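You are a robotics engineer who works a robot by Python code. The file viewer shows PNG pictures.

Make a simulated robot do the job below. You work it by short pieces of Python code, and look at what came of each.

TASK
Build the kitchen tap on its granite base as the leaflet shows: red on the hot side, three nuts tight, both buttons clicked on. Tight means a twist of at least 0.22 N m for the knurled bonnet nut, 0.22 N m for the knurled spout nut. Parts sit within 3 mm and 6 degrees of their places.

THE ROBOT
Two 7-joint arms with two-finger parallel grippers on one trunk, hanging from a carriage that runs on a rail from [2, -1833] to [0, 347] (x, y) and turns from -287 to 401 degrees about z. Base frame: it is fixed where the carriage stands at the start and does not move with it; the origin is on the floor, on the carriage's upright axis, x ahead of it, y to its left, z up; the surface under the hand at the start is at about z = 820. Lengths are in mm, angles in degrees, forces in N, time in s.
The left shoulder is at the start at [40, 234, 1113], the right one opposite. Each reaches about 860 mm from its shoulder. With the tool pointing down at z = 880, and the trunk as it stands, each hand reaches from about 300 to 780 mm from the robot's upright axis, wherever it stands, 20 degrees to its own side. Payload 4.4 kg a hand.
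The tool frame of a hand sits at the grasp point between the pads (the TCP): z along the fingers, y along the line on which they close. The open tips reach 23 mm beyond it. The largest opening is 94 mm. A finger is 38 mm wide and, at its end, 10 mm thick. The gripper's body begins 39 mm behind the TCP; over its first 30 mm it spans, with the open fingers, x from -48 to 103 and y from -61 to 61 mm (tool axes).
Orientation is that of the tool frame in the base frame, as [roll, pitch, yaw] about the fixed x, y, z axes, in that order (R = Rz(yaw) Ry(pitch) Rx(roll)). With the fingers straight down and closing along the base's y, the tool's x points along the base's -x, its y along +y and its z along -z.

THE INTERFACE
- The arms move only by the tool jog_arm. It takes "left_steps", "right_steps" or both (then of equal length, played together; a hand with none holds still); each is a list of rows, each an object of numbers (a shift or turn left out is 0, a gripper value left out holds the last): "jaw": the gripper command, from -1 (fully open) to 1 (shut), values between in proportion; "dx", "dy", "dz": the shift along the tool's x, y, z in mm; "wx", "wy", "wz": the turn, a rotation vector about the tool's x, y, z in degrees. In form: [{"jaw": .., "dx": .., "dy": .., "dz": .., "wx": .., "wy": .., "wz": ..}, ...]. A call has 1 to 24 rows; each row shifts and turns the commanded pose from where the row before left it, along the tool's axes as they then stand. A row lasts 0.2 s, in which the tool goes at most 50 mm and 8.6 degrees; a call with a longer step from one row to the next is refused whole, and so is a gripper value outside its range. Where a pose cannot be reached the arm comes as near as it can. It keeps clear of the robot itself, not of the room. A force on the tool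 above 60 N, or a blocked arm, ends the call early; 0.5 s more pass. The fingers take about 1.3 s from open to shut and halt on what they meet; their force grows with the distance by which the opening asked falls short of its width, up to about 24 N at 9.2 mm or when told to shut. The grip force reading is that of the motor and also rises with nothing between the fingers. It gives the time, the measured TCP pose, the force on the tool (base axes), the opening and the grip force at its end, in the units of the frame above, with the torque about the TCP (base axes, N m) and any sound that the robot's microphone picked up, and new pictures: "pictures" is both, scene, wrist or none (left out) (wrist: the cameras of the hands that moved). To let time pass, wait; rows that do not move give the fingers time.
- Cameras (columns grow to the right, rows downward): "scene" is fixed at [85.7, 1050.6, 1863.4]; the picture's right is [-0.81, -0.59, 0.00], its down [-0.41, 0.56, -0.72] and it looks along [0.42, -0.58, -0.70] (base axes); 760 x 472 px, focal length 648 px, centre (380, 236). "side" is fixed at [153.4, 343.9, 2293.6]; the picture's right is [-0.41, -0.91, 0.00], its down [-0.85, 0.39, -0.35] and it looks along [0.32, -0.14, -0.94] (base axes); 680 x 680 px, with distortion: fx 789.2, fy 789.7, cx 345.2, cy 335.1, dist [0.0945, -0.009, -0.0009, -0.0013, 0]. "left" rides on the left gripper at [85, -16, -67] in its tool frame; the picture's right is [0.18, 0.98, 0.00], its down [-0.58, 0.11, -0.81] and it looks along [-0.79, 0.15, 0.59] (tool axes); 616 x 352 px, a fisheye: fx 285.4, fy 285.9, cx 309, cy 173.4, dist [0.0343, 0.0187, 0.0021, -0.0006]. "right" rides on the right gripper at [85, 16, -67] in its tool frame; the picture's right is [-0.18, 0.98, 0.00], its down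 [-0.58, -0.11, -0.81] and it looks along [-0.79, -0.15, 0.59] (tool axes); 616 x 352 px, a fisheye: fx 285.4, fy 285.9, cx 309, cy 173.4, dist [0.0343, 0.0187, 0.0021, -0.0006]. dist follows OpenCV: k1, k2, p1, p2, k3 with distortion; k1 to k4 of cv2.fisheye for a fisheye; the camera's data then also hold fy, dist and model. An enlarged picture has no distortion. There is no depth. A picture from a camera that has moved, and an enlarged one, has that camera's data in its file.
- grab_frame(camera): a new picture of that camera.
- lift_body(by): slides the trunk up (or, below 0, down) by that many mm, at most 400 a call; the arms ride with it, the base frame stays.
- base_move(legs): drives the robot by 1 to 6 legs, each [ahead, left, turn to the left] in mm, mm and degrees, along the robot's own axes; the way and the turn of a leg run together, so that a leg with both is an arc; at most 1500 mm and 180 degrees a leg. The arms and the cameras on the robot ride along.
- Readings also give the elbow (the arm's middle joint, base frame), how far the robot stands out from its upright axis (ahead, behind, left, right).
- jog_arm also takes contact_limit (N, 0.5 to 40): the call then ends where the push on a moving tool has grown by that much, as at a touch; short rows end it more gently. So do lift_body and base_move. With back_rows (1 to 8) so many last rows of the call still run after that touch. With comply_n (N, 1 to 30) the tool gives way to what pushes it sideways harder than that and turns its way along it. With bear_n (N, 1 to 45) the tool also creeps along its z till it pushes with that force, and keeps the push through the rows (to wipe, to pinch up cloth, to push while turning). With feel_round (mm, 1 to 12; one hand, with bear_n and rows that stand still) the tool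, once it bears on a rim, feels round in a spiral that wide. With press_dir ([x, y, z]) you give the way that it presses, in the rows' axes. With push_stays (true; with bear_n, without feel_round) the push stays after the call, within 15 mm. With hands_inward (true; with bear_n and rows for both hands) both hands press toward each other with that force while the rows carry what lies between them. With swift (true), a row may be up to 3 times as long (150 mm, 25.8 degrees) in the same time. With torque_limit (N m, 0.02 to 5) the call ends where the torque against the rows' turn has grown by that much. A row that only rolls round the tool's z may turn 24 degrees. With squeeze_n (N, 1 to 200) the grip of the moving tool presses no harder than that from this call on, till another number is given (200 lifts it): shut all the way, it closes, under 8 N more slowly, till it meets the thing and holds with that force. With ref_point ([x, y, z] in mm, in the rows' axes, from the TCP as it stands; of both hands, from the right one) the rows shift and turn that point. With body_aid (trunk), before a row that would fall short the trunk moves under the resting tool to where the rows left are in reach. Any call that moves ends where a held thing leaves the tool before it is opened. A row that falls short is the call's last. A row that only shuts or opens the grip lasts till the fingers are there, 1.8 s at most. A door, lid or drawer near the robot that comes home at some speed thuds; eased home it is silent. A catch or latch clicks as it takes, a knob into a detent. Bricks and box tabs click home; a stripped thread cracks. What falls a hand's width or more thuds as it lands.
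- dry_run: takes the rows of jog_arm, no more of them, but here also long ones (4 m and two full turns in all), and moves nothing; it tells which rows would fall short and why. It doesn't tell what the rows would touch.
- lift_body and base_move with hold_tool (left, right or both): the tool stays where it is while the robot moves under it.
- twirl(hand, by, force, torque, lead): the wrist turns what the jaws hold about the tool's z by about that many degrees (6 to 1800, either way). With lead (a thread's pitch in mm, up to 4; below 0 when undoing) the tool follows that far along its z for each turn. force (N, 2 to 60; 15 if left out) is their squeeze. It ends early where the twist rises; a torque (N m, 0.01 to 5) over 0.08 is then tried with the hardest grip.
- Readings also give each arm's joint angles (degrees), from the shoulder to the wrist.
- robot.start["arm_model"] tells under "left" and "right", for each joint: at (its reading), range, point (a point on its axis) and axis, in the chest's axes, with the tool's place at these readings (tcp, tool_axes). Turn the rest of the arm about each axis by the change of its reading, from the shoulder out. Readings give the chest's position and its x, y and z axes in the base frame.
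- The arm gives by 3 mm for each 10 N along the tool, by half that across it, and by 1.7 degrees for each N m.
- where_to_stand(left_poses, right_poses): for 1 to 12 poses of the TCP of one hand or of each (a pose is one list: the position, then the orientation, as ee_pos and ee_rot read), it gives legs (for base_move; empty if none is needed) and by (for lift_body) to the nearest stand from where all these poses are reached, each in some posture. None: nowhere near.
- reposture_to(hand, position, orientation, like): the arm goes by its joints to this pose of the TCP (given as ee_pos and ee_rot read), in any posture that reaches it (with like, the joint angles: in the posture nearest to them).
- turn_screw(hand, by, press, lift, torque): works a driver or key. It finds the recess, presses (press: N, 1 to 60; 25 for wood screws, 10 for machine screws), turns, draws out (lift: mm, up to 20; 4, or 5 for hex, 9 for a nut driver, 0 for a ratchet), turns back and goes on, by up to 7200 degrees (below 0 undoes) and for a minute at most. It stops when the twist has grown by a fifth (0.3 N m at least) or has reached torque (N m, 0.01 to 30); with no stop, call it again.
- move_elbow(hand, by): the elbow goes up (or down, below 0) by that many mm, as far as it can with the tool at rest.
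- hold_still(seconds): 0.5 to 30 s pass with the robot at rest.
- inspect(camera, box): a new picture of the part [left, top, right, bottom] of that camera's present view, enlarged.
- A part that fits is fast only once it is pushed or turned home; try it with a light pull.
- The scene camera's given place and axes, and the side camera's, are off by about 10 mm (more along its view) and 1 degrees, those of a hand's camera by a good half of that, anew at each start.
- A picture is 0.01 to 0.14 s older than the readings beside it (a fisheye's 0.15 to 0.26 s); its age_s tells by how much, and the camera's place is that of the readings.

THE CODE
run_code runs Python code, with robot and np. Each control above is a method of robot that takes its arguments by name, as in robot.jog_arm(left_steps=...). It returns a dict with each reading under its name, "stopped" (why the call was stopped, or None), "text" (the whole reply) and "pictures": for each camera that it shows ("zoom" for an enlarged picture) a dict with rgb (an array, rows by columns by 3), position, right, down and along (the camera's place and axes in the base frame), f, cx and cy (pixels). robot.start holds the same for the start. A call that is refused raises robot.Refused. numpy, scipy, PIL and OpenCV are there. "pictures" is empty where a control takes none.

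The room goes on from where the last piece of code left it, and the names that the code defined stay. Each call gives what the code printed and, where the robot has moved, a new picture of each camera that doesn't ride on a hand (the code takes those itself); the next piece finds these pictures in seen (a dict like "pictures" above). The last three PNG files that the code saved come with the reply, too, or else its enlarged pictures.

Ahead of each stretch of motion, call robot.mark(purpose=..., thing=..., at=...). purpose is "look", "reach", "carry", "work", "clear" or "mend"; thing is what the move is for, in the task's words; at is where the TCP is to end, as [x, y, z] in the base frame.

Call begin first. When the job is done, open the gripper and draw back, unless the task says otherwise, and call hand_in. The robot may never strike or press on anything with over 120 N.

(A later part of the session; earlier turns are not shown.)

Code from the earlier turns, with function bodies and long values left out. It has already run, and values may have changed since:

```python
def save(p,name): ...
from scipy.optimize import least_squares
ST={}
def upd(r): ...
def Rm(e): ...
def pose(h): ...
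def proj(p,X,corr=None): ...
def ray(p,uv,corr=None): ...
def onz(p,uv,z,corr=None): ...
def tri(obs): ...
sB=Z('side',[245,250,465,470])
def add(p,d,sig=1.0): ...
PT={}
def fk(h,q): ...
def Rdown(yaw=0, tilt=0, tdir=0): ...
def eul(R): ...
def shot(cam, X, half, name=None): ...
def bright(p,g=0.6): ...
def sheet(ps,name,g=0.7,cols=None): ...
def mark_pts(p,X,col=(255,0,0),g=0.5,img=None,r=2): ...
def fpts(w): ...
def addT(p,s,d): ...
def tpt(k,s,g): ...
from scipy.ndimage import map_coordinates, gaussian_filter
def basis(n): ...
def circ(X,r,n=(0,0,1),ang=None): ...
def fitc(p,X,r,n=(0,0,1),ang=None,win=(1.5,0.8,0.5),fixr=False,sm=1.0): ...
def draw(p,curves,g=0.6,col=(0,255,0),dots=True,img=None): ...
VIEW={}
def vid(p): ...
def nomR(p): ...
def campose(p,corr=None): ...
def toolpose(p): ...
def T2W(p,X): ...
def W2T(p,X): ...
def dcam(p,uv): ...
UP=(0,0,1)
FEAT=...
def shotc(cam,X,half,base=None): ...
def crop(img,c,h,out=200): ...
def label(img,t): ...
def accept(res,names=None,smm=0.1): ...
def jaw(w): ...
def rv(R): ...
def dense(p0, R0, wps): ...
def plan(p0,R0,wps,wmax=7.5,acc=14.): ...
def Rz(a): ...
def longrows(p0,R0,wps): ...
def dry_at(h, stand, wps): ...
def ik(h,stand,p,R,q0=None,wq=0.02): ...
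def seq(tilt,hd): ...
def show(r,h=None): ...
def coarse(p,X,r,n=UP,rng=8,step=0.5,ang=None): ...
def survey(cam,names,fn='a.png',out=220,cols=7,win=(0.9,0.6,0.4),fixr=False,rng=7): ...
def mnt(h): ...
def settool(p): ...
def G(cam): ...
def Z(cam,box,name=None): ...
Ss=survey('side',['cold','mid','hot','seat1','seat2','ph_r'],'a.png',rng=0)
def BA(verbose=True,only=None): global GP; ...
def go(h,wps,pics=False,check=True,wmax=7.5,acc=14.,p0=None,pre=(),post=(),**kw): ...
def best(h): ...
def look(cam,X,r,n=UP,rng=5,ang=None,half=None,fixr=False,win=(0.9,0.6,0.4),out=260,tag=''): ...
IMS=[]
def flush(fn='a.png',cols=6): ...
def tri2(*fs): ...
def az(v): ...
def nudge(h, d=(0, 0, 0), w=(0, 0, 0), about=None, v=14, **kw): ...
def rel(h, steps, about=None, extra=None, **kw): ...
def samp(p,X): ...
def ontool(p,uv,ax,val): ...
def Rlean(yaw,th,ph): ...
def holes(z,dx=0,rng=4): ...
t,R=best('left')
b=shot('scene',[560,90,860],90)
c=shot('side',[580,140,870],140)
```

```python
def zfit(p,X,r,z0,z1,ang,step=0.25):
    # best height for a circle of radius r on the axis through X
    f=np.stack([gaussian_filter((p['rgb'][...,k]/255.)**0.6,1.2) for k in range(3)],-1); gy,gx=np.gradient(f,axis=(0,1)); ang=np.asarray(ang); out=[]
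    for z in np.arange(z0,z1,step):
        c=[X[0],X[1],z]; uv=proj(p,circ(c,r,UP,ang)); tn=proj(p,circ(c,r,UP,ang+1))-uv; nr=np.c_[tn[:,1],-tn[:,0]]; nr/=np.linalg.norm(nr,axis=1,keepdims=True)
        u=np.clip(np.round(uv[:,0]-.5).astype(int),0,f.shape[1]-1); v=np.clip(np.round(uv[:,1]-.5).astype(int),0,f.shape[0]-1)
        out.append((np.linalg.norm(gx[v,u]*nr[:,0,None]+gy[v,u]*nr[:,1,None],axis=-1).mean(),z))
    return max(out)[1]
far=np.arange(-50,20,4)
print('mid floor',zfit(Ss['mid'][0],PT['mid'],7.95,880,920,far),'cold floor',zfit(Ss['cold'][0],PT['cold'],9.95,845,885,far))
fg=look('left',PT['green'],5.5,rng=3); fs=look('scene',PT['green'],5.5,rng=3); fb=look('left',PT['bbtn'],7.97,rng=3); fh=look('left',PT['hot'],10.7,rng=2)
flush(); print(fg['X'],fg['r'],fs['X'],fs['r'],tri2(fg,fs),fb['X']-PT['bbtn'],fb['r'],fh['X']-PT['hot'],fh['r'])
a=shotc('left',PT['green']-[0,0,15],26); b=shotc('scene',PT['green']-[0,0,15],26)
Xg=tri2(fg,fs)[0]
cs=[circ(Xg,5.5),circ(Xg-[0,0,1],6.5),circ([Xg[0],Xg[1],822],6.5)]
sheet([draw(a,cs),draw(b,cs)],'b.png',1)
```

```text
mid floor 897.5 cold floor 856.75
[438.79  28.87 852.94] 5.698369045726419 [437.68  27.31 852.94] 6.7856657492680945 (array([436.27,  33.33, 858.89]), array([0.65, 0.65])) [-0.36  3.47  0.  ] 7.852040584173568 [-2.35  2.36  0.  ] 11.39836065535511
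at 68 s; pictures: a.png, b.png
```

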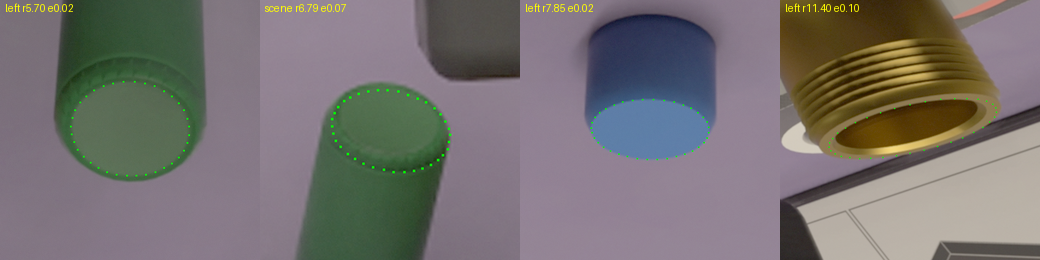

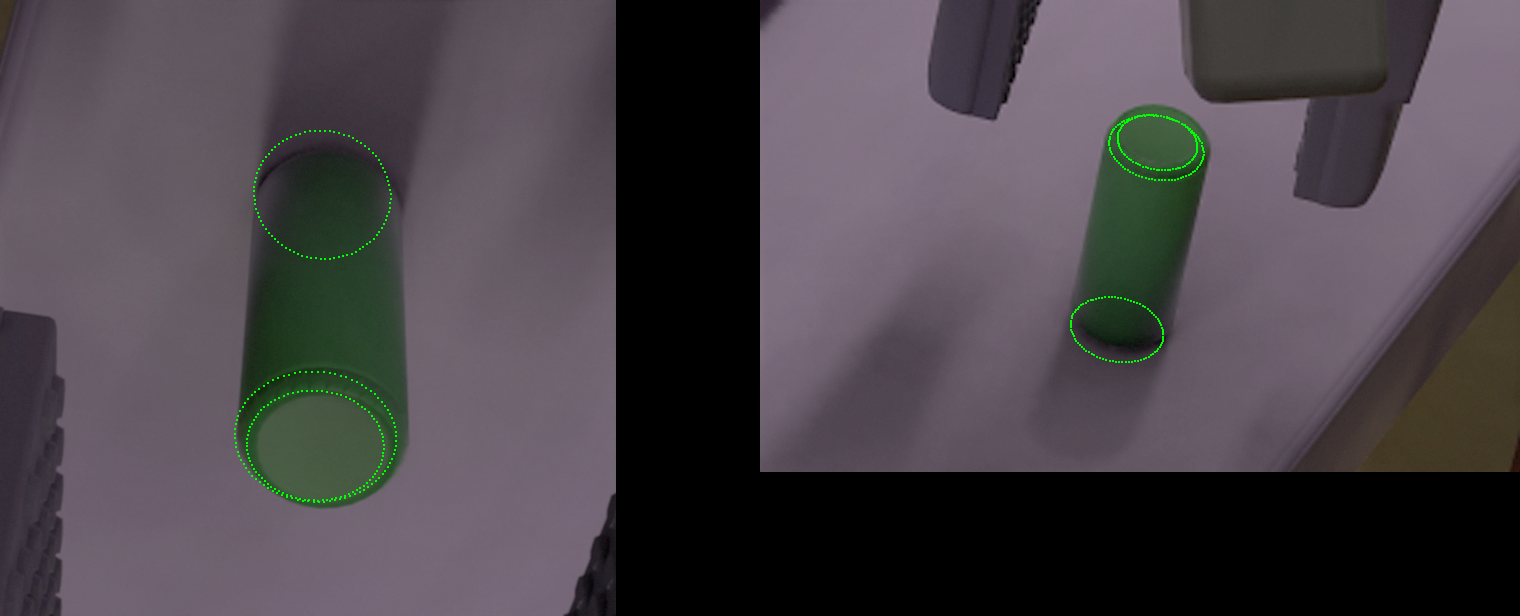

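```python
FEAT.update(ring1=(20.97,UP),ring2=(20.97,UP),bellA=(18.98,UP),bellB=(18.98,UP),nutA=(5.45,UP),nutB=(5.45,UP),rbtn=(7.98,UP),bbtn=(7.98,UP),seat1=(3.92,UP),seat2=(3.92,UP))
STATIC=['hot','mid','cold','nutA','nutB','bellA','bellB','ring1','ring2','seat1','seat2','hA','hB','rbtn','bbtn']
def hidden(p,X):
    # behind the gripper's housing or a finger?
    o=W2T(p,campose(p)[0]); d=W2T(p,X)-o; w=ST[p['cam']+'_grip_width']/2; s=np.linspace(0.05,0.97,200)[:,None]; Q=o+s*d
    return bool((((abs(Q[:,0])<26)&(abs(Q[:,1])<50)&(Q[:,2]<-39))|((abs(Q[:,0])<19)&(abs(Q[:,1])>w)&(abs(Q[:,1])<w+13)&(Q[:,2]<23))).any())
def locate(h,names=None,fn=None,passes=2,verbose=True):
    base=G(h); k=vid(base); t0=base['tool'][0]; rd,Rr=pose(h)
    m0=np.r_[(rd-t0)/2,rv(Rr@base['tool'][1].T)/2]; VIEW[k]=m0.copy(); sg=np.array([.65,.65,.65,.07,.07,.07]); pics={}
    for n in (names or STATIC):
        if hidden(base,PT[n]): continue
        o=campose(base)[0]; el=np.degrees(np.arcsin((o[2]-PT[n][2])/np.linalg.norm(o-PT[n])))
        if el<14: continue
        p=shotc(h,PT[n],max(FEAT[n][0]*1.6,22),base)
        if p is not None: pics[n]=p
    good={}
    for it in range(passes):
        fits={}
        for n,p in pics.items():
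            r0=FEAT[n][0]; X=coarse(p,PT[n],r0,UP,4,0.4) if it==0 else PT[n]
            fits[n]=fitc(p,X,r0,win=(0.8,0.5,0.35) if it==0 else (0.5,0.35,0.3))
        good={n:f for n,f in fits.items() if f[2]<0.065 and abs(f[1]/FEAT[n][0]-1)<(0.03 if it==0 else 0.02)}
        o=campose(base)[0]; Rc=campose(base)[1]; ob={n:((f[0]-o)@Rc,f[1],f[2]) for n,f in good.items()}
        def res(v):
            VIEW[k]=v; o,Rc=campose(base); r=[(v-m0)/sg]
            for n,(Y,rr,e) in ob.items():
                W=(PT[n]-o)@Rc; d=np.linalg.norm(Y); e1,e2,u=basis(Y); s=0.12+e+d*3e-4
                r.append([W@e1/s,W@e2/s,(W@u-d*FEAT[n][0]/rr)/(d*(0.03+e)/rr)])
            return np.concatenate(r)
        s=least_squares(res,VIEW[k],loss='soft_l1',f_scale=1.5); VIEW[k]=s.x
    sd=np.sqrt(np.diag(np.linalg.inv(s.jac.T@s.jac))); t,R=toolpose(base)
    if fn:
        for n,f in fits.items():
            p=pics[n]; c=proj(p,PT[n]); uv=proj(p,circ(PT[n],FEAT[n][0])); IMS.append(label(crop(draw(p,[circ(PT[n],FEAT[n][0],UP,np.arange(0,360,10))],g=.5),c,np.abs(uv-c).max()*1.6,260),'%s r%.2f e%.2f %s'%(n,f[1],f[2],'ok' if n in good else 'NO')))
    if verbose: print('locate',t,'sd',sd[:3],'vs reading',t-rd,'used',list(good),'rms',round(float(np.sqrt(np.mean(s.fun[6:]**2))),2) if good else None)
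    TRUE[h]=(t,R); LASTGOOD[h]={n:(pics[n],)+f for n,f in good.items()}
    return t,R
TRUE={};LASTGOOD={}
t,R=locate('left',fn=1)
fg=look('left',[437.5,31.5,856.5],5.5,rng=3); fs=look('scene',[437.5,31.5,856.5],5.45,rng=1.5,win=(.5,.4,.3)); flush(); print(fg['X'],fg['r'],fs['X'],fs['r'],tri2(fg,fs))
```

```text
locate [437.95  29.73 892.46] sd [0.26 0.28 0.25] vs reading [-0.25 -1.47  0.96] used ['hot', 'ring1', 'bbtn'] rms 0.35
[437.71  29.32 856.5 ] 5.937958598690756 [438.51  32.22 856.5 ] 5.452955583874748 (array([441.8 ,  20.98, 845.42]), array([0.58, 0.58]))
at 68 s; pictures: a.png
```

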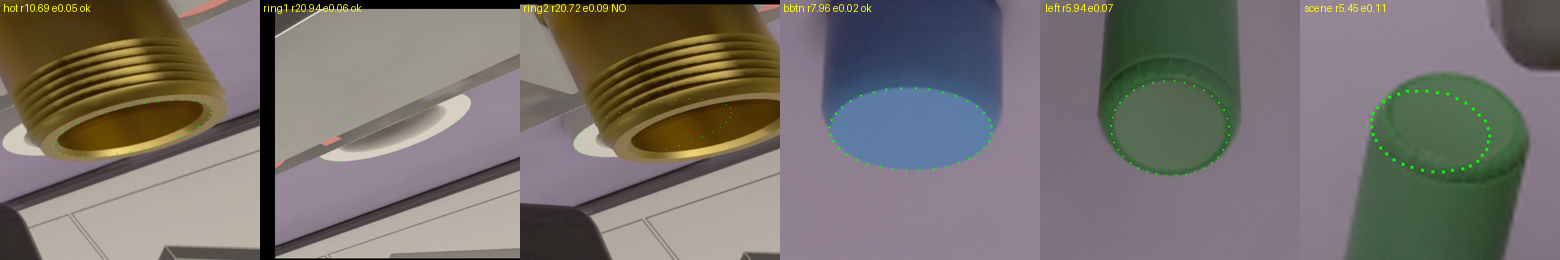

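```python
fg=look('left',[437.9,30,856],5.5,rng=1.5,win=(.5,.35,.3))
X0=onz(sB,(598,497),856); Xs,rs,es=fitc(sB,X0,5.5,win=(.8,.6,.5),fixr=True); print(Xs,rs,es,fg['X'],fg['r'])
Xg,e=tri([(sB,proj(sB,Xs)),(fg['p'],fg['uv'])]); print(Xg,e)
a=shotc('left',Xg-[0,0,17],26); print('bottom z',zfit(a,Xg,6.5,815,828,np.arange(60,150,4)))
cs=[circ(Xg,5.5),circ(Xg-[0,0,1.5],7),circ([Xg[0],Xg[1],823],7)]
sheet([draw(a,cs),draw(b,cs)],'b.png',1); flush()
```

```text
[437.03  30.25 856.  ] 5.5 0.15959078174885177 [437.84  28.93 856.  ] 5.950246369626985
[436.77  30.86 858.61] [0.25 0.25]
bottom z 822.0
at 68 s; pictures: b.png, a.png
```

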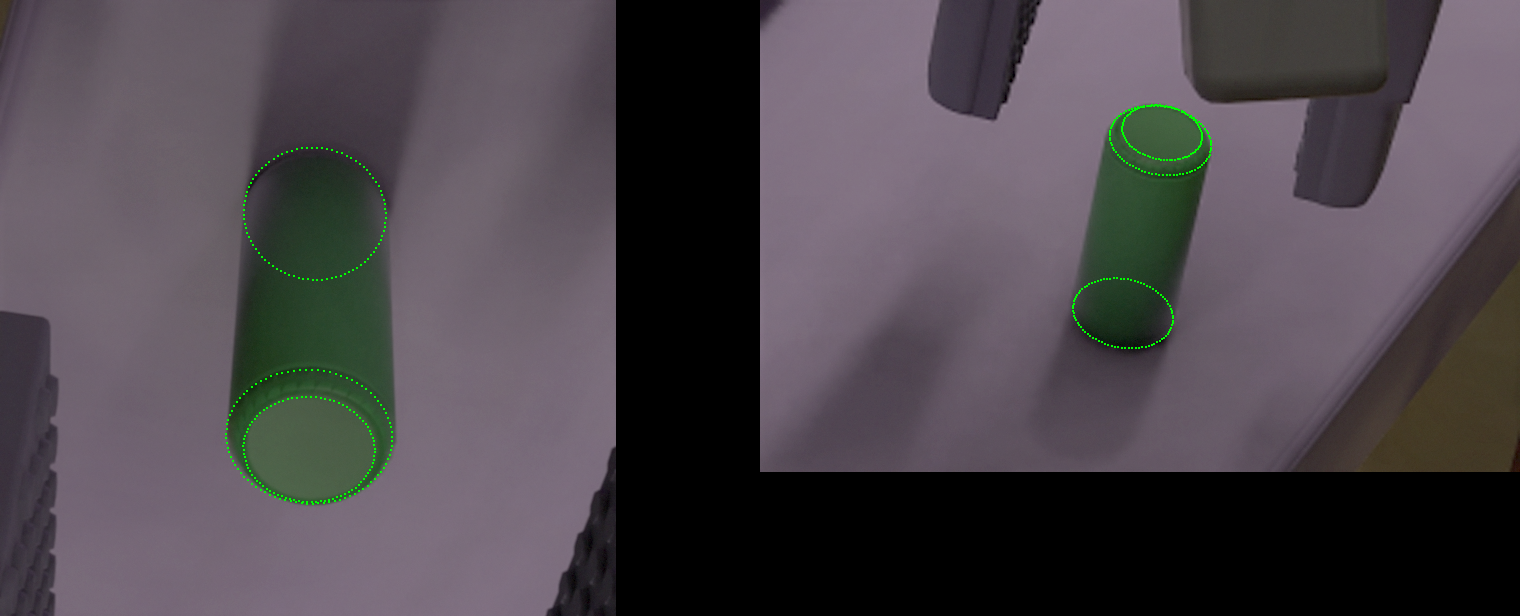

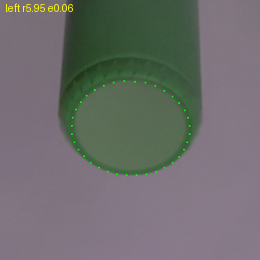

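```python
def fl(x): return [round(float(v),1) for v in x]
def hover_measure(h,names=None,fn=None): return locate(h,names,fn)
Xg[2]=858.2
t,R=TRUE['left']; gp_=np.array([Xg[0],Xg[1],869.])
r=go('left',[dict(p=gp_,R=Rdown(-75),v=14)],p0=(t,R),post=[{'jaw':1},{}],squeeze_n=14)
assert 10<r['left_grip_width']<16
t,R=locate('left'); OFF=R.T@(np.array([Xg[0],Xg[1],822.])-t); print('bottom in tool',OFF); OFF[1]=0
fg=look('left',Xg,5.5,rng=1.5,win=(.5,.35,.3)); print(W2T(fg['p'],fg['X']),fg['r'])
Rp=Rdown(-75); tg=PT['mid']+[0,0,6]-Rp@OFF; print(tg)
robot.mark(purpose='carry',thing='green diverter',at=fl(tg-[0,0,28]))
r=go('left',[dict(p=t+[8,5,95],v=35,r=50),dict(p=tg+[-15,-10,10],v=40,r=20),dict(p=tg,R=Rp,v=20)],p0=(t,R),post=[{},{}])
t,R=locate('left',fn=1); print('bottom - post',t+R@OFF-PT['mid']); flush()
a=shotc('left',PT['mid']+[0,0,15],40); B=t+R@OFF; save(draw(a,[circ(B+[0,0,1.5],7),circ(B+[0,0,36],5.5),circ(PT['mid'],8.7)]),'b.png')
```

```text
t 70.4 left pos [438.4  32.5 868.8] rot [179.9   0.2 105. ] F [ 0.4 -0.7  0.1] T [0.   0.02 0.01] w 13.5 gf 13.6 q [ 59.  64. -58. 121.  80. -99.  50.]
  >> ["left joints allow a turn about the tool's z of: [220.0, -120.0]"]
  rows 5 err [ 1.63  1.64 -0.2 ] [-0.17 -0.15  0.  ] cam err [ 1.92  1.2  -0.12] [-0.21  0.02  0.11]
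locate [438.17  31.94 869.36] sd [0.33 0.56 0.37] vs reading [-0.23 -0.56  0.56] used ['bbtn'] rms 0.22
bottom in tool [-0.5  -1.65 47.37]
[-0.62 -0.41 11.17] 5.89553839188372
[579.57 135.99 980.85]
t 72.9 left pos [579.6 136.6 981.6] rot [179.9   0.2 104.9] F [-0.1  0.  -0.1] T [ 0.02 -0.04 -0.02] w 13.5 gf 14.3 q [  67.   89.  -53.  116.   96. -102.   25.]
  >> ["left joints allow a turn about the tool's z of: [190.0, -140.0]"]
  rows 12 err [0.03 0.61 0.75] [-0.17 -0.15 -0.1 ] cam err [1.16 0.13 0.65] [-0.2  -0.05  0.02]
locate [579.74 136.22 982.56] sd [0.18 0.19 0.23] vs reading [ 0.14 -0.38  0.96] used ['mid', 'nutB', 'bellB', 'ring1', 'bbtn'] rms 0.46
bottom - post [0.23 0.03 7.72]
at 73 s; pictures: scene, side, a.png, b.png
```

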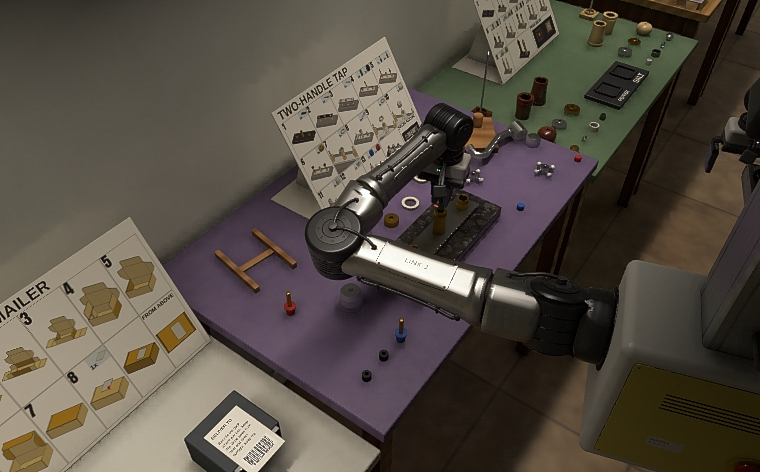

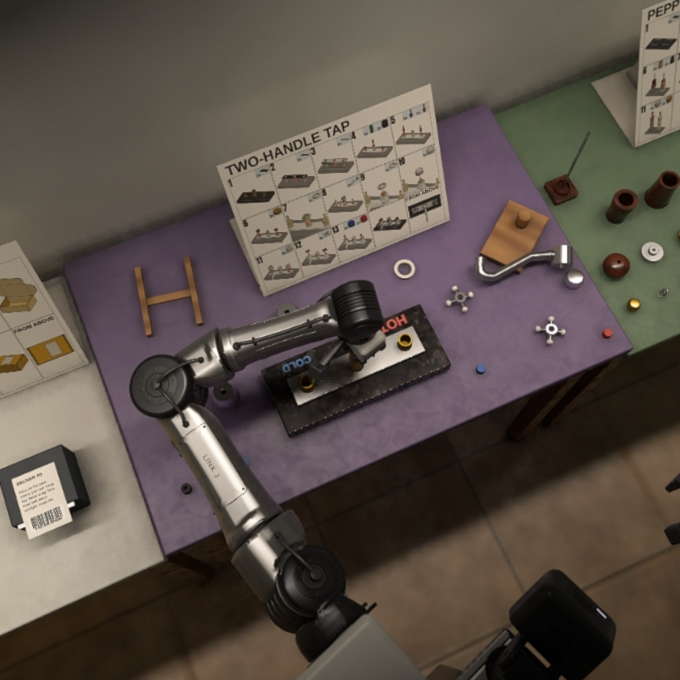

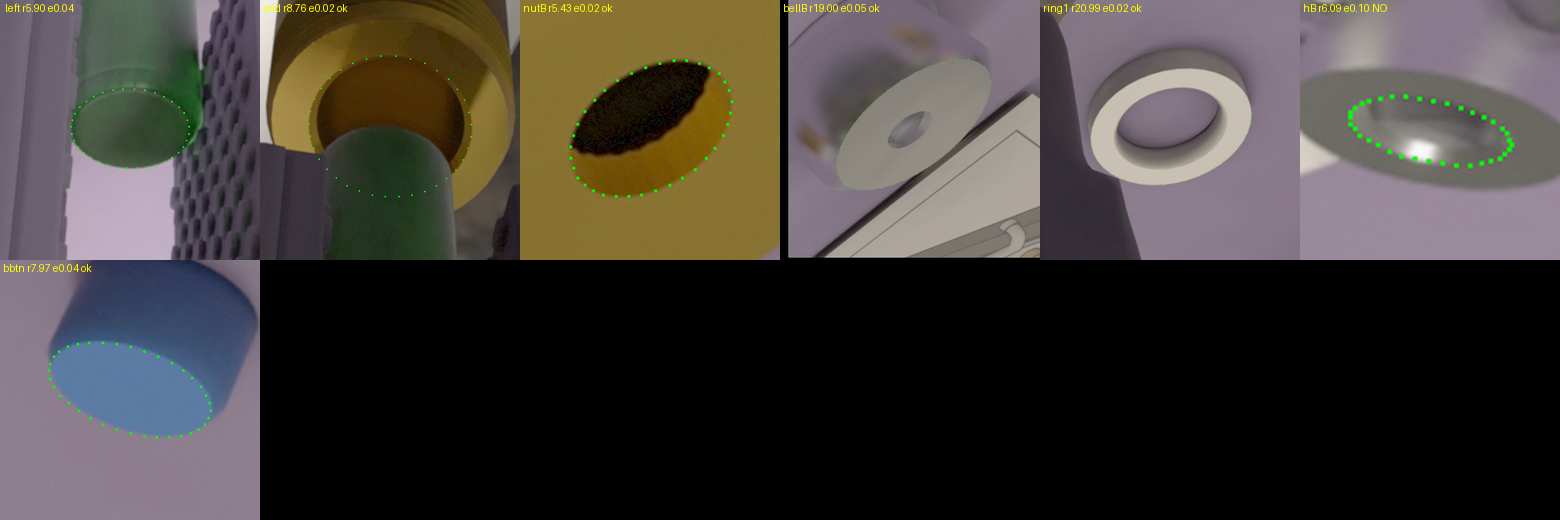

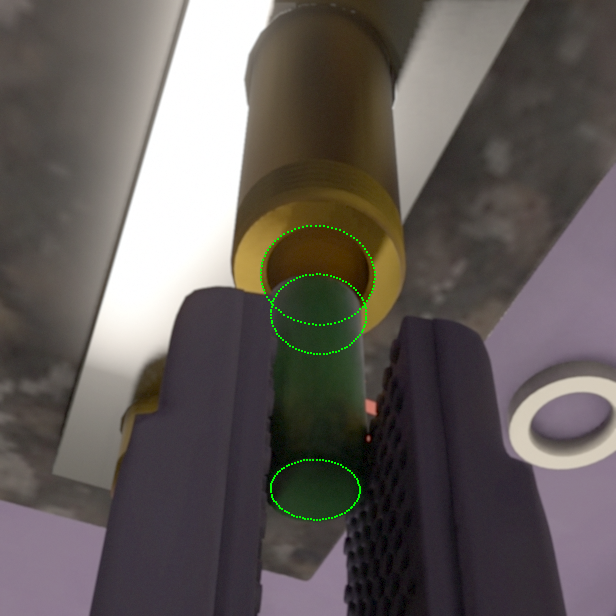

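```python
r=rel('left',[(-0.4,0,-5),(0,0,-5),(0,0,-8),(0,0,-8),(0,0,-4)],contact_limit=5)
t,R=locate('left'); print('bottom - post',t+R@OFF-PT['mid'])
a=shotc('left',PT['mid']+[0,0,5],40); save(bright(a),'a.png')
```

```text
t 74.6 left pos [579.8 136.9 951.5] rot [-179.8   -0.3  105.1] F [-0.3  1.8  0.1] T [0.08 0.05 0.  ] w 13.5 gf 14.1 q [ 64.  90. -55. 116.  94. -98.  24.]
  >> ["left joints allow a turn about the tool's z of: [190.0, -140.0]"]
  err [ 0.32  0.59 -0.49] [0.45 0.36 0.1 ]
locate [579.47 136.12 953.19] sd [0.28 0.23 0.25] vs reading [-0.33 -0.78  1.69] used ['nutB', 'bellB', 'ring1', 'bbtn'] rms 0.24
bottom - post [ -0.33   0.31 -21.67]
at 75 s; pictures: scene, side, a.png
```

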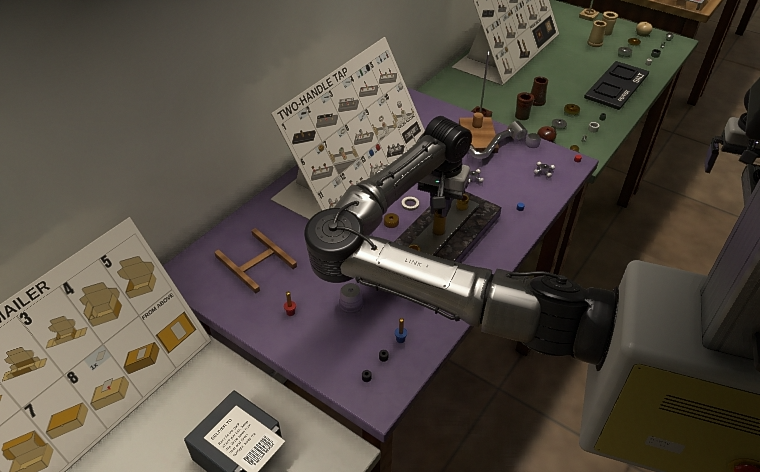

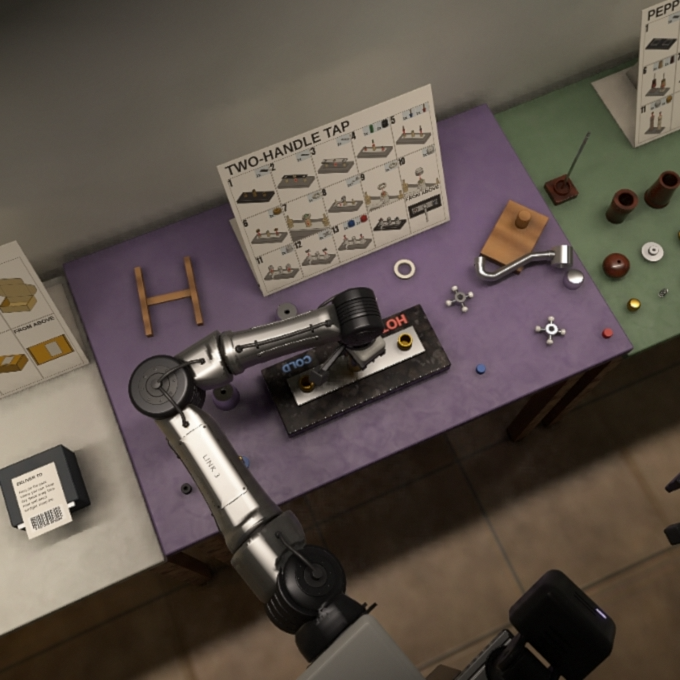

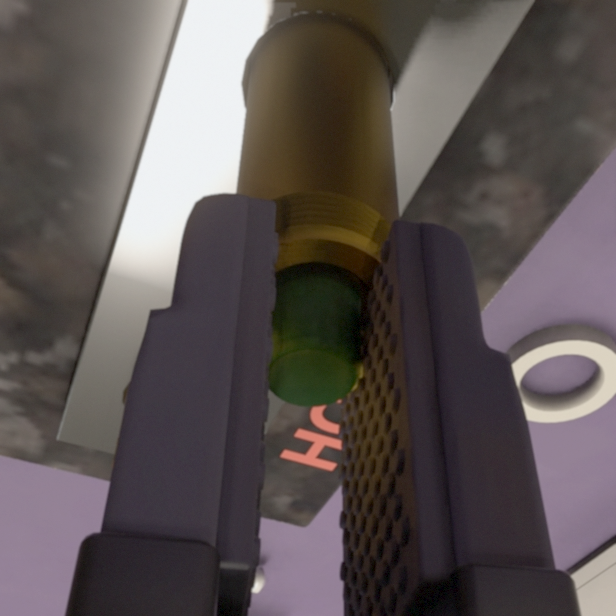

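```python
robot.mark(purpose='clear',thing='green diverter',at=[580,136,990])
r=show(robot.jog_arm(left_steps=[{'jaw':jaw(40)},{'dz':-8},{'dz':-18},{'dz':-10}],squeeze_n=200),'left')
a=shotc('left',PT['mid']+[0,0,0],30); fg=look('left',PT['mid']+[0,0,6],5.6,rng=2); print(fg['X'],fg['r']); save(bright(a),'a.png'); IMS.clear()
robot.mark(purpose='reach',thing='rubber seal',at=[500,456,853])
r=show(robot.base_move(legs=[[232.6,-73.8,42]])); print(r['robot x, y, heading'],r['chest position'])
```

```text
t 76.4 left pos [579.7 137.7 987. ] rot [-179.8   -0.3  105.1] F [-1.2 -0.3  0.2] T [ 0.   -0.04 -0.01] w 40.2 gf 0.1 q [  67.   88.  -52.  115.   96. -104.   25.]
  >> ["left joints allow a turn about the tool's z of: [190.0, -140.0]"]
[577.31 133.21 933.48] 5.337291983027845
t 78.8 left pos [567.6 355.  985.9] rot [-179.9   -0.2  147. ] F [0.5 0.5 0.3] T [ 0.02 -0.04  0.  ] w 40.2 gf 0.1 q [  66.   89.  -52.  116.   96. -104.   25.]
t 78.8 right pos [ 465.  -244.3 1036.6] rot [-180.     0.   149.4] F [-0.1 -0.6  0.2] T [-0.02  0.01  0.  ] w 93.7 gf 0.0 q [  88.   17.  -63.   78.   82. -115.   59.]
  >> ['cut short: leg 1']
[-0.6, 124.7, -30.7] [-0.8, 122.1, 1063.4]
at 79 s; pictures: scene, side, a.png
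```

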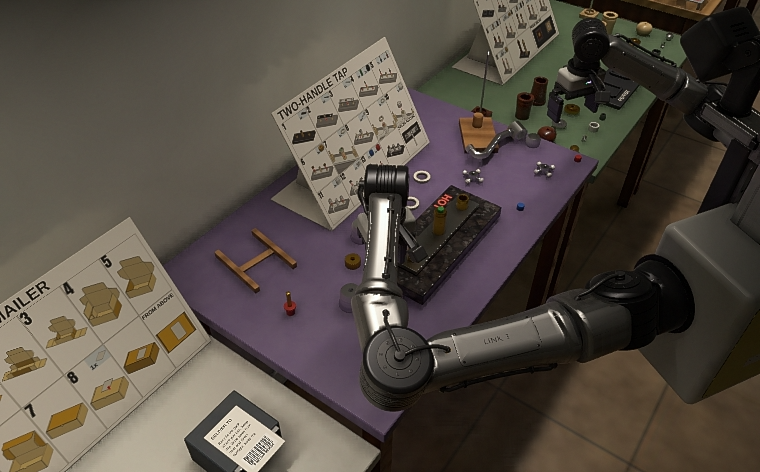

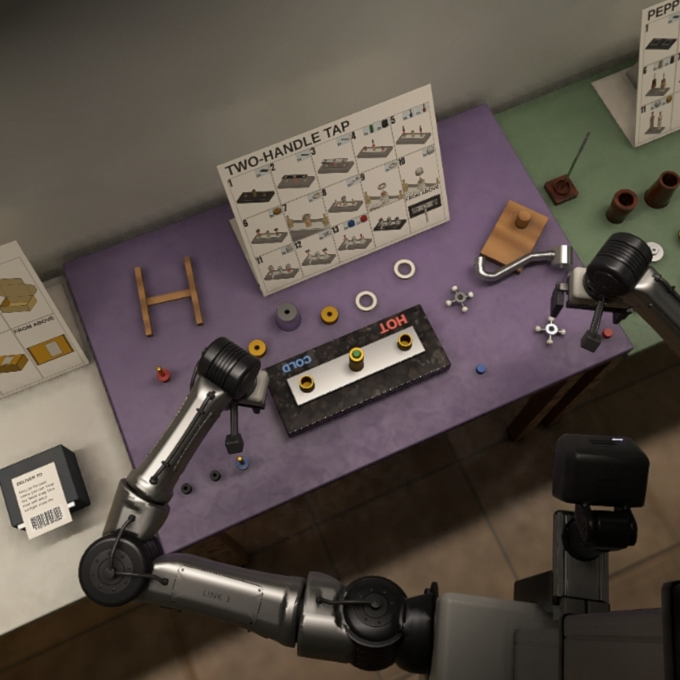

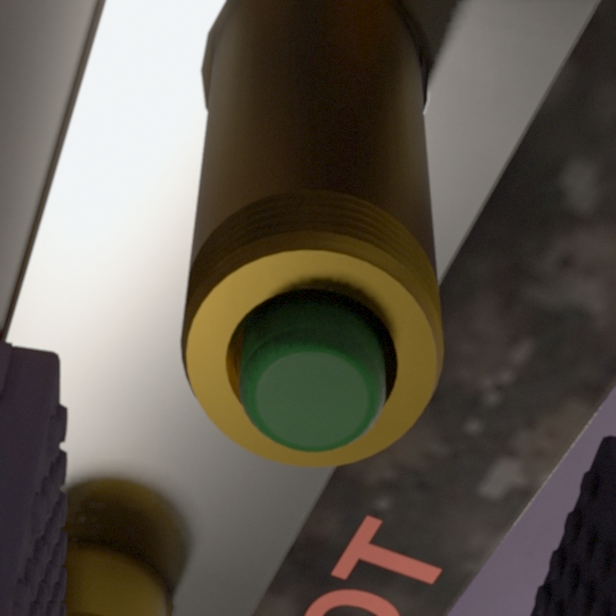

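```python
for k in('hot','cold'):
    f=look('side',PT[k],10.7,rng=2); print(k,f['X']-PT[k],f['r'])
b=shot('scene',[580,136,870],75); c=shot('side',[580,136,870],150); sheet([b,c],'a.png',0.6)
def TGO(h,wps,**kw):
    kw.setdefault('post',[{},{}]); return go(h,wps,p0=TRUE.get(h) or best(h),**kw)
TRUE.clear(); YW=-33
r=TGO('left',[dict(p=[505,450,915],R=Rdown(YW),w=36,v=40,r=25),dict(p=[PT['seat1'][0],PT['seat1'][1],878],v=25)])
t,R=locate('left',fn=1); flush('b.png'); save(bright(G('left')),'c.png')
```

```text
hot [-0.01  0.04  0.  ] 10.720177584994175
cold [ 0.01 -0.02  0.  ] 10.716151765618184
t 80.9 left pos [499.4 453.7 877.6] rot [-180.    -0.2  147. ] F [-0.5  0.4 -0.7] T [0.   0.01 0.  ] w 36.6 gf 0.2 q [ 58. 111. -72. 125.  92. -74.  13.]
  >> ["left joints allow a turn about the tool's z of: [180.0, -160.0]"]
  rows 10 err [-0.25 -2.29 -0.4 ] [ 0.11  0.17 -0.  ] cam err [ 0.92 -0.76  0.96] [0.05 0.29 0.03]
locate [500.21 453.81 878.48] sd [0.25 0.14 0.33] vs reading [0.81 0.11 0.88] used ['seat1', 'seat2'] rms 0.29
at 81 s; pictures: scene, side, a.png, b.png, c.png
```

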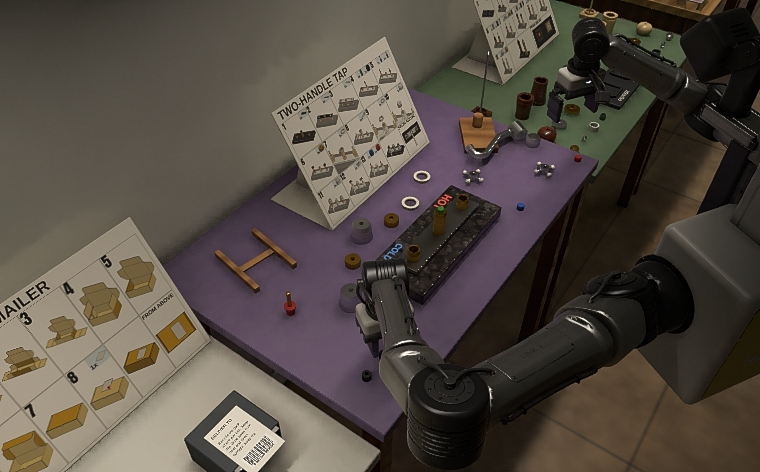

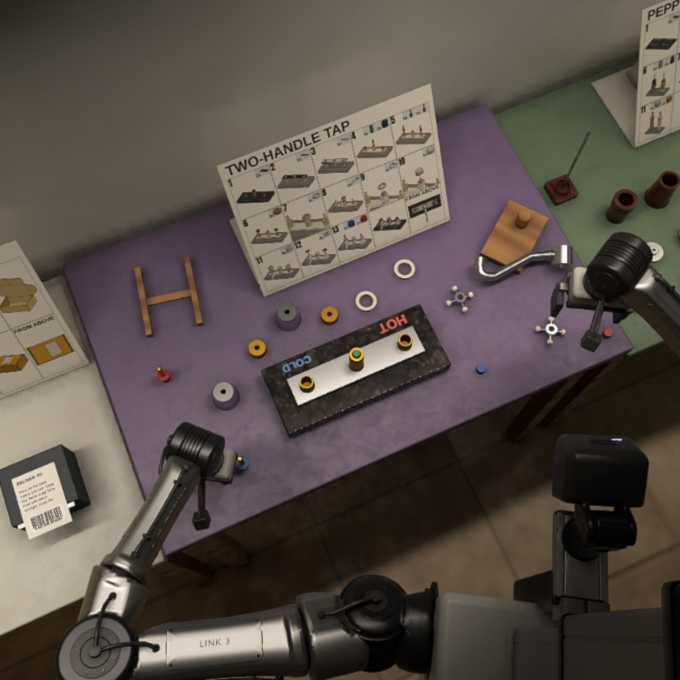

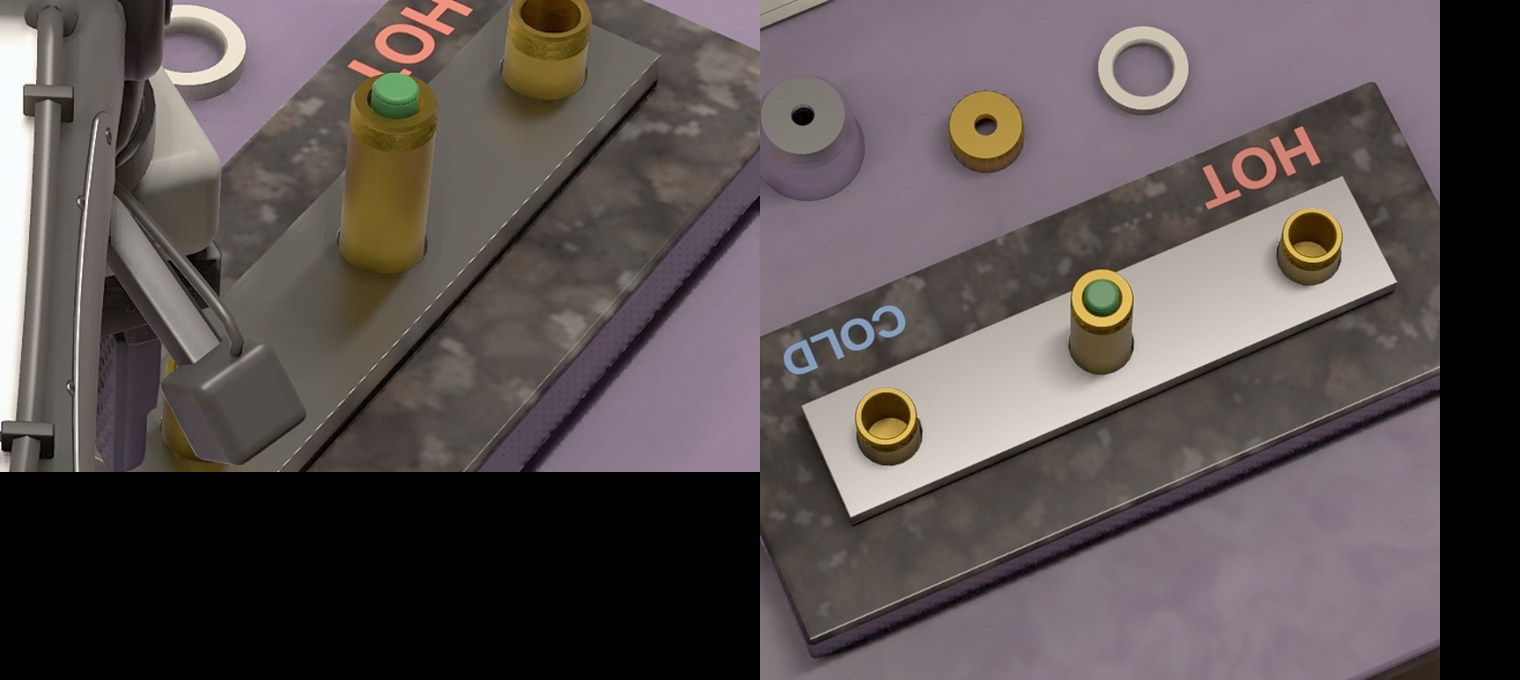

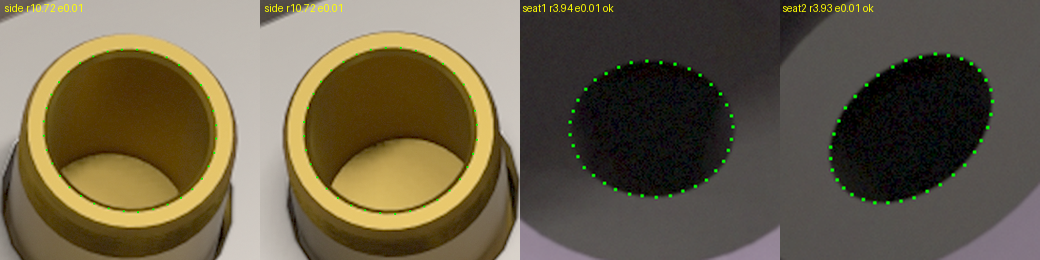

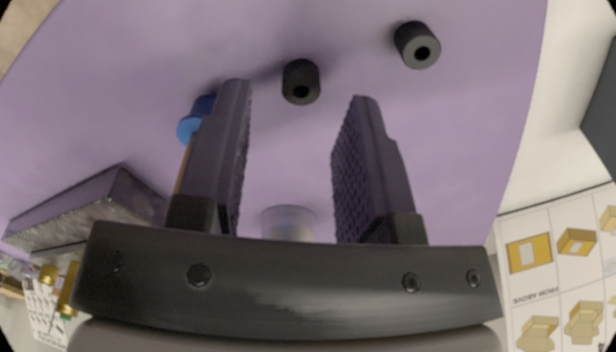

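```python
def grab(h,X,zt,R,sq,wr,v=14):
    r=TGO(h,[dict(p=[X[0],X[1],zt],R=R,v=v)],post=[{'jaw':1},{}],squeeze_n=sq)
    assert wr[0]<r[h+'_grip_width']<wr[1], 'grip width'
    return r
def inhand(h,Xtop,r0,rng=2.5,ang=None):
    # top circle of the thing just gripped, still standing at its known height
    t,R=locate(h); f=look(h,Xtop,r0,rng=rng,ang=ang,tag='held'); off=W2T(f['p'],f['X']); print('held at',off,'r',round(f['r'],2),'e',round(f['e'],2),'moved',f['X']-Xtop); return off
def recheck(h,off,r0,ang=None):
    p=G(h); f=look(h,T2W(p,off),r0,n=-toolpose(p)[1][:,2],rng=1.5,ang=ang,tag='held'); o=W2T(f['p'],f['X']); print('in hand now',o-off,'r',round(f['r'],2),'e',round(f['e'],2)); return o
def drop_static(n):
    if n in STATIC: STATIC.remove(n)
Rp=Rdown(YW); X=PT['seat1']; drop_static('seat1')
grab('left',X,853,Rp,12,(15,20))
off=inhand('left',X,3.92); t,R=TRUE['left']; OFF=off+R.T@np.array([0,0,-15.])
tg=PT['cold']+[0,0,5]-Rp@OFF
robot.mark(purpose='carry',thing='rubber seal',at=fl(tg-[0,0,12]))
r=TGO('left',[dict(p=t+[0,0,88],v=35,r=35),dict(p=tg+[-8,20,12],v=42,r=18),dict(p=tg,R=Rp,v=20)])
t,R=locate('left',fn=1); recheck('left',off,3.92); B=t+R@OFF; print('bottom - post',B-PT['cold']); flush()
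a=shotc('left',PT['cold']+[0,0,10],36); save(draw(a,[circ(B+[0,0,.7],9),circ(B+[0,0,15],3.92),circ(PT['cold'],10.7)]),'b.png')
```

```text
t 83.4 left pos [499.2 458.2 853.2] rot [179.9   0.3 147. ] F [ 0.2 -0.5  1. ] T [0.   0.01 0.  ] w 17.4 gf 10.4 q [ 57. 111. -76. 125.  90. -70.  13.]
  >> ["left joints allow a turn about the tool's z of: [180.0, -150.0]"]
  rows 5 err [-0.45  2.21  0.2 ] [-0.08 -0.31  0.  ] cam err [ 0.36  2.54 -0.36] [-0.11 -0.34  0.02]
locate [499.84 457.46 853.12] sd [0.43 0.21 0.46] vs reading [ 0.64 -0.74 -0.08] used ['seat2'] rms 0.28
held at [-0.48 -0.34 16.27] r 3.95 e 0.02 moved [0.5 0.9 0. ]
t 86.1 left pos [577.4 239.9 930.1] rot [-179.6    0.   147.1] F [ 0.7  0.2 -0.7] T [ 0.01  0.   -0.02] w 17.4 gf 10.6 q [  64.   71.  -55.  115.   87. -103.   39.]
  >> ["left joints allow a turn about the tool's z of: [210.0, -130.0]"]
  rows 13 err [-1.83  2.28  1.2 ] [-0.34  0.22  0.1 ] cam err [-2.05  0.93  0.99] [-0.25  0.11  0.01]
locate [577.44 237.66 929.64] sd [0.14 0.17 0.15] vs reading [ 0.04 -2.24 -0.46] used ['hot', 'mid', 'cold', 'nutA', 'bellA', 'ring1', 'ring2'] rms 0.66
in hand now [ 0.07  0.05 -0.  ] r 3.93 e 0.04
bottom - post [-1.87 -0.07  5.74]
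at 86 s; pictures: scene, side, a.png, b.png
```

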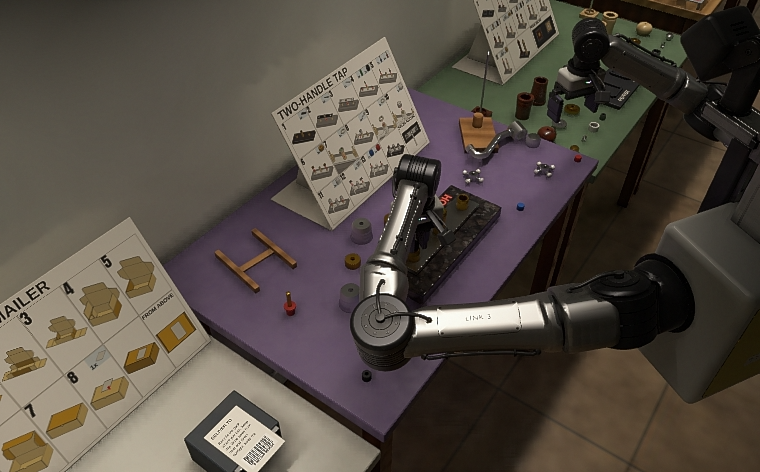

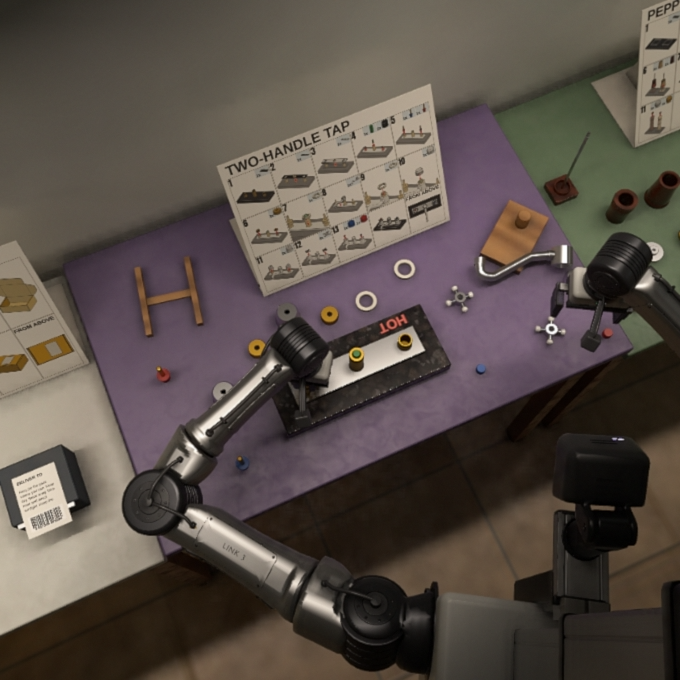

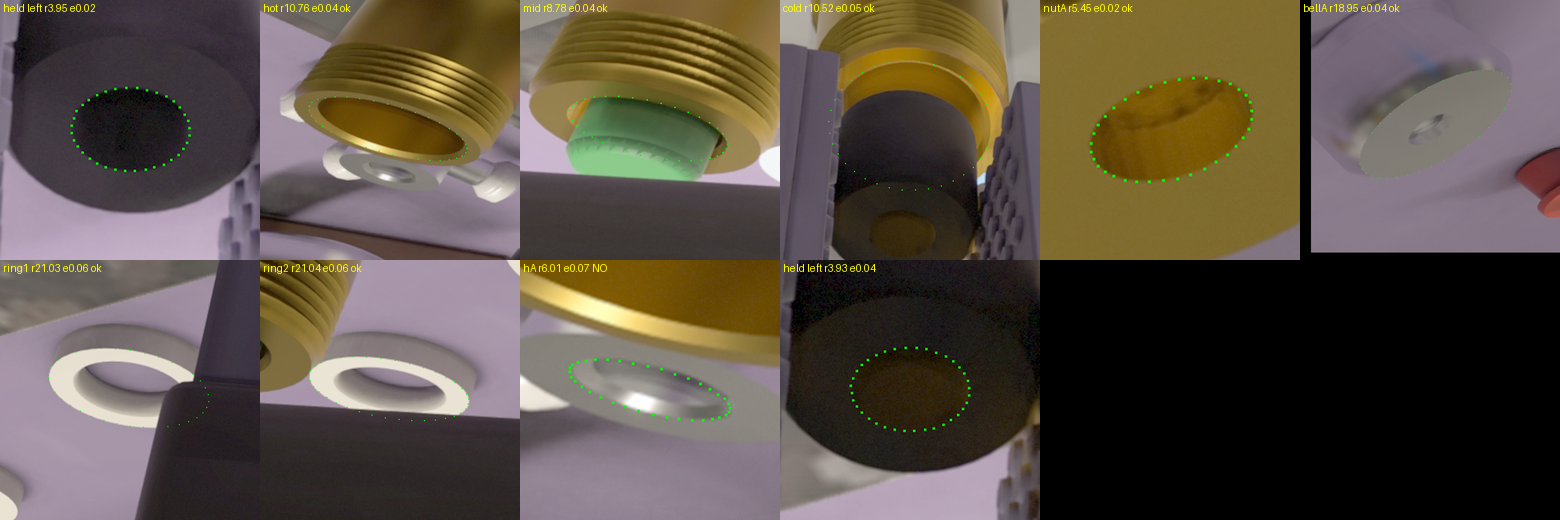

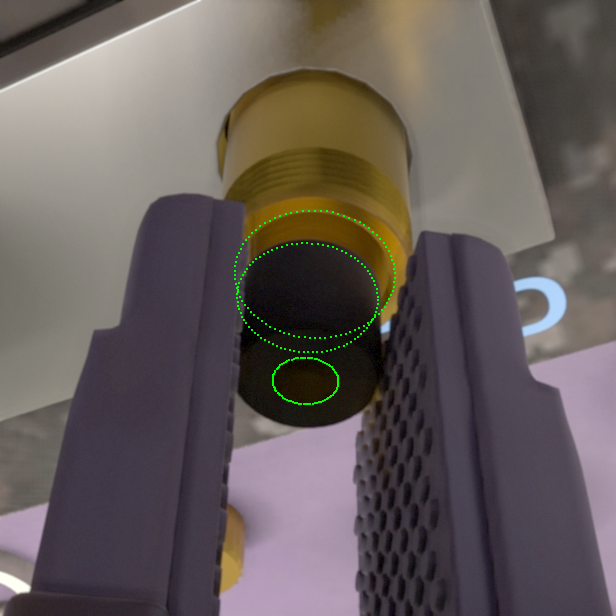

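```python
def align(h,OFF,T,gap,tol=0.45,n=2,names=None):
    # bring the held point OFF (tool axes) over T, ending gap mm above it
    for i in range(n):
        t,R=TRUE[h]; e=np.array(T)+[0,0,gap]-(t+R@OFF)
        if np.hypot(*e[:2])<tol: break
        rel(h,[(e[0],e[1],min(e[2],0)),{},{}]); t,R=locate(h,names); print('  off',t+R@OFF-T)
    t,R=TRUE[h]; return t+R@OFF-T
e=align('left',OFF,PT['cold'],2.5)
if np.hypot(*e[:2])<0.8:
    d=e[2]+OFF[2]-23-1.0
    r=rel('left',[(-e[0],-e[1],-d*0.4),(0,0,-d*0.35),(0,0,-d*0.25)],contact_limit=4)
    t,R=locate('left'); B=t+R@OFF; print('bottom - post',B-PT['cold'])
a=shotc('left',PT['cold']+[0,0,10],36); save(bright(a),'b.png')
```

```text
t 86.8 left pos [580.  238.8 925.5] rot [-179.6    0.   147.1] F [-0.1  0.3  0.5] T [0.02 0.   0.01] w 17.4 gf 10.0 q [  64.   71.  -55.  115.   87. -103.   38.]
  >> ["left joints allow a turn about the tool's z of: [210.0, -130.0]"]
  err [ 1.39 -0.59 -1.02] [-0.04 -0.01 -0.01]
locate [579.7  238.63 926.54] sd [0.16 0.24 0.16] vs reading [-0.3  -0.17  1.04] used ['hot', 'mid', 'nutA', 'bellA', 'ring1'] rms 0.48
  off [0.4  0.88 2.64]
t 87.5 left pos [579.  238.5 925.1] rot [-179.6    0.   147.1] F [ 0.9  0.9 -0.3] T [ 0.01 -0.04 -0.04] w 17.4 gf 10.0 q [  64.   71.  -55.  115.   87. -103.   38.]
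  >> ["left joints allow a turn about the tool's z of: [210.0, -130.0]"]
  err [ 0.05  0.44 -0.07] [0.01 0.05 0.  ]
locate [580.2  238.06 926.52] sd [0.16 0.24 0.16] vs reading [ 1.2  -0.44  1.42] used ['hot', 'mid', 'nutA', 'bellA', 'ring1'] rms 0.49
  off [0.89 0.3  2.62]
at 88 s; pictures: scene, side, b.png
```

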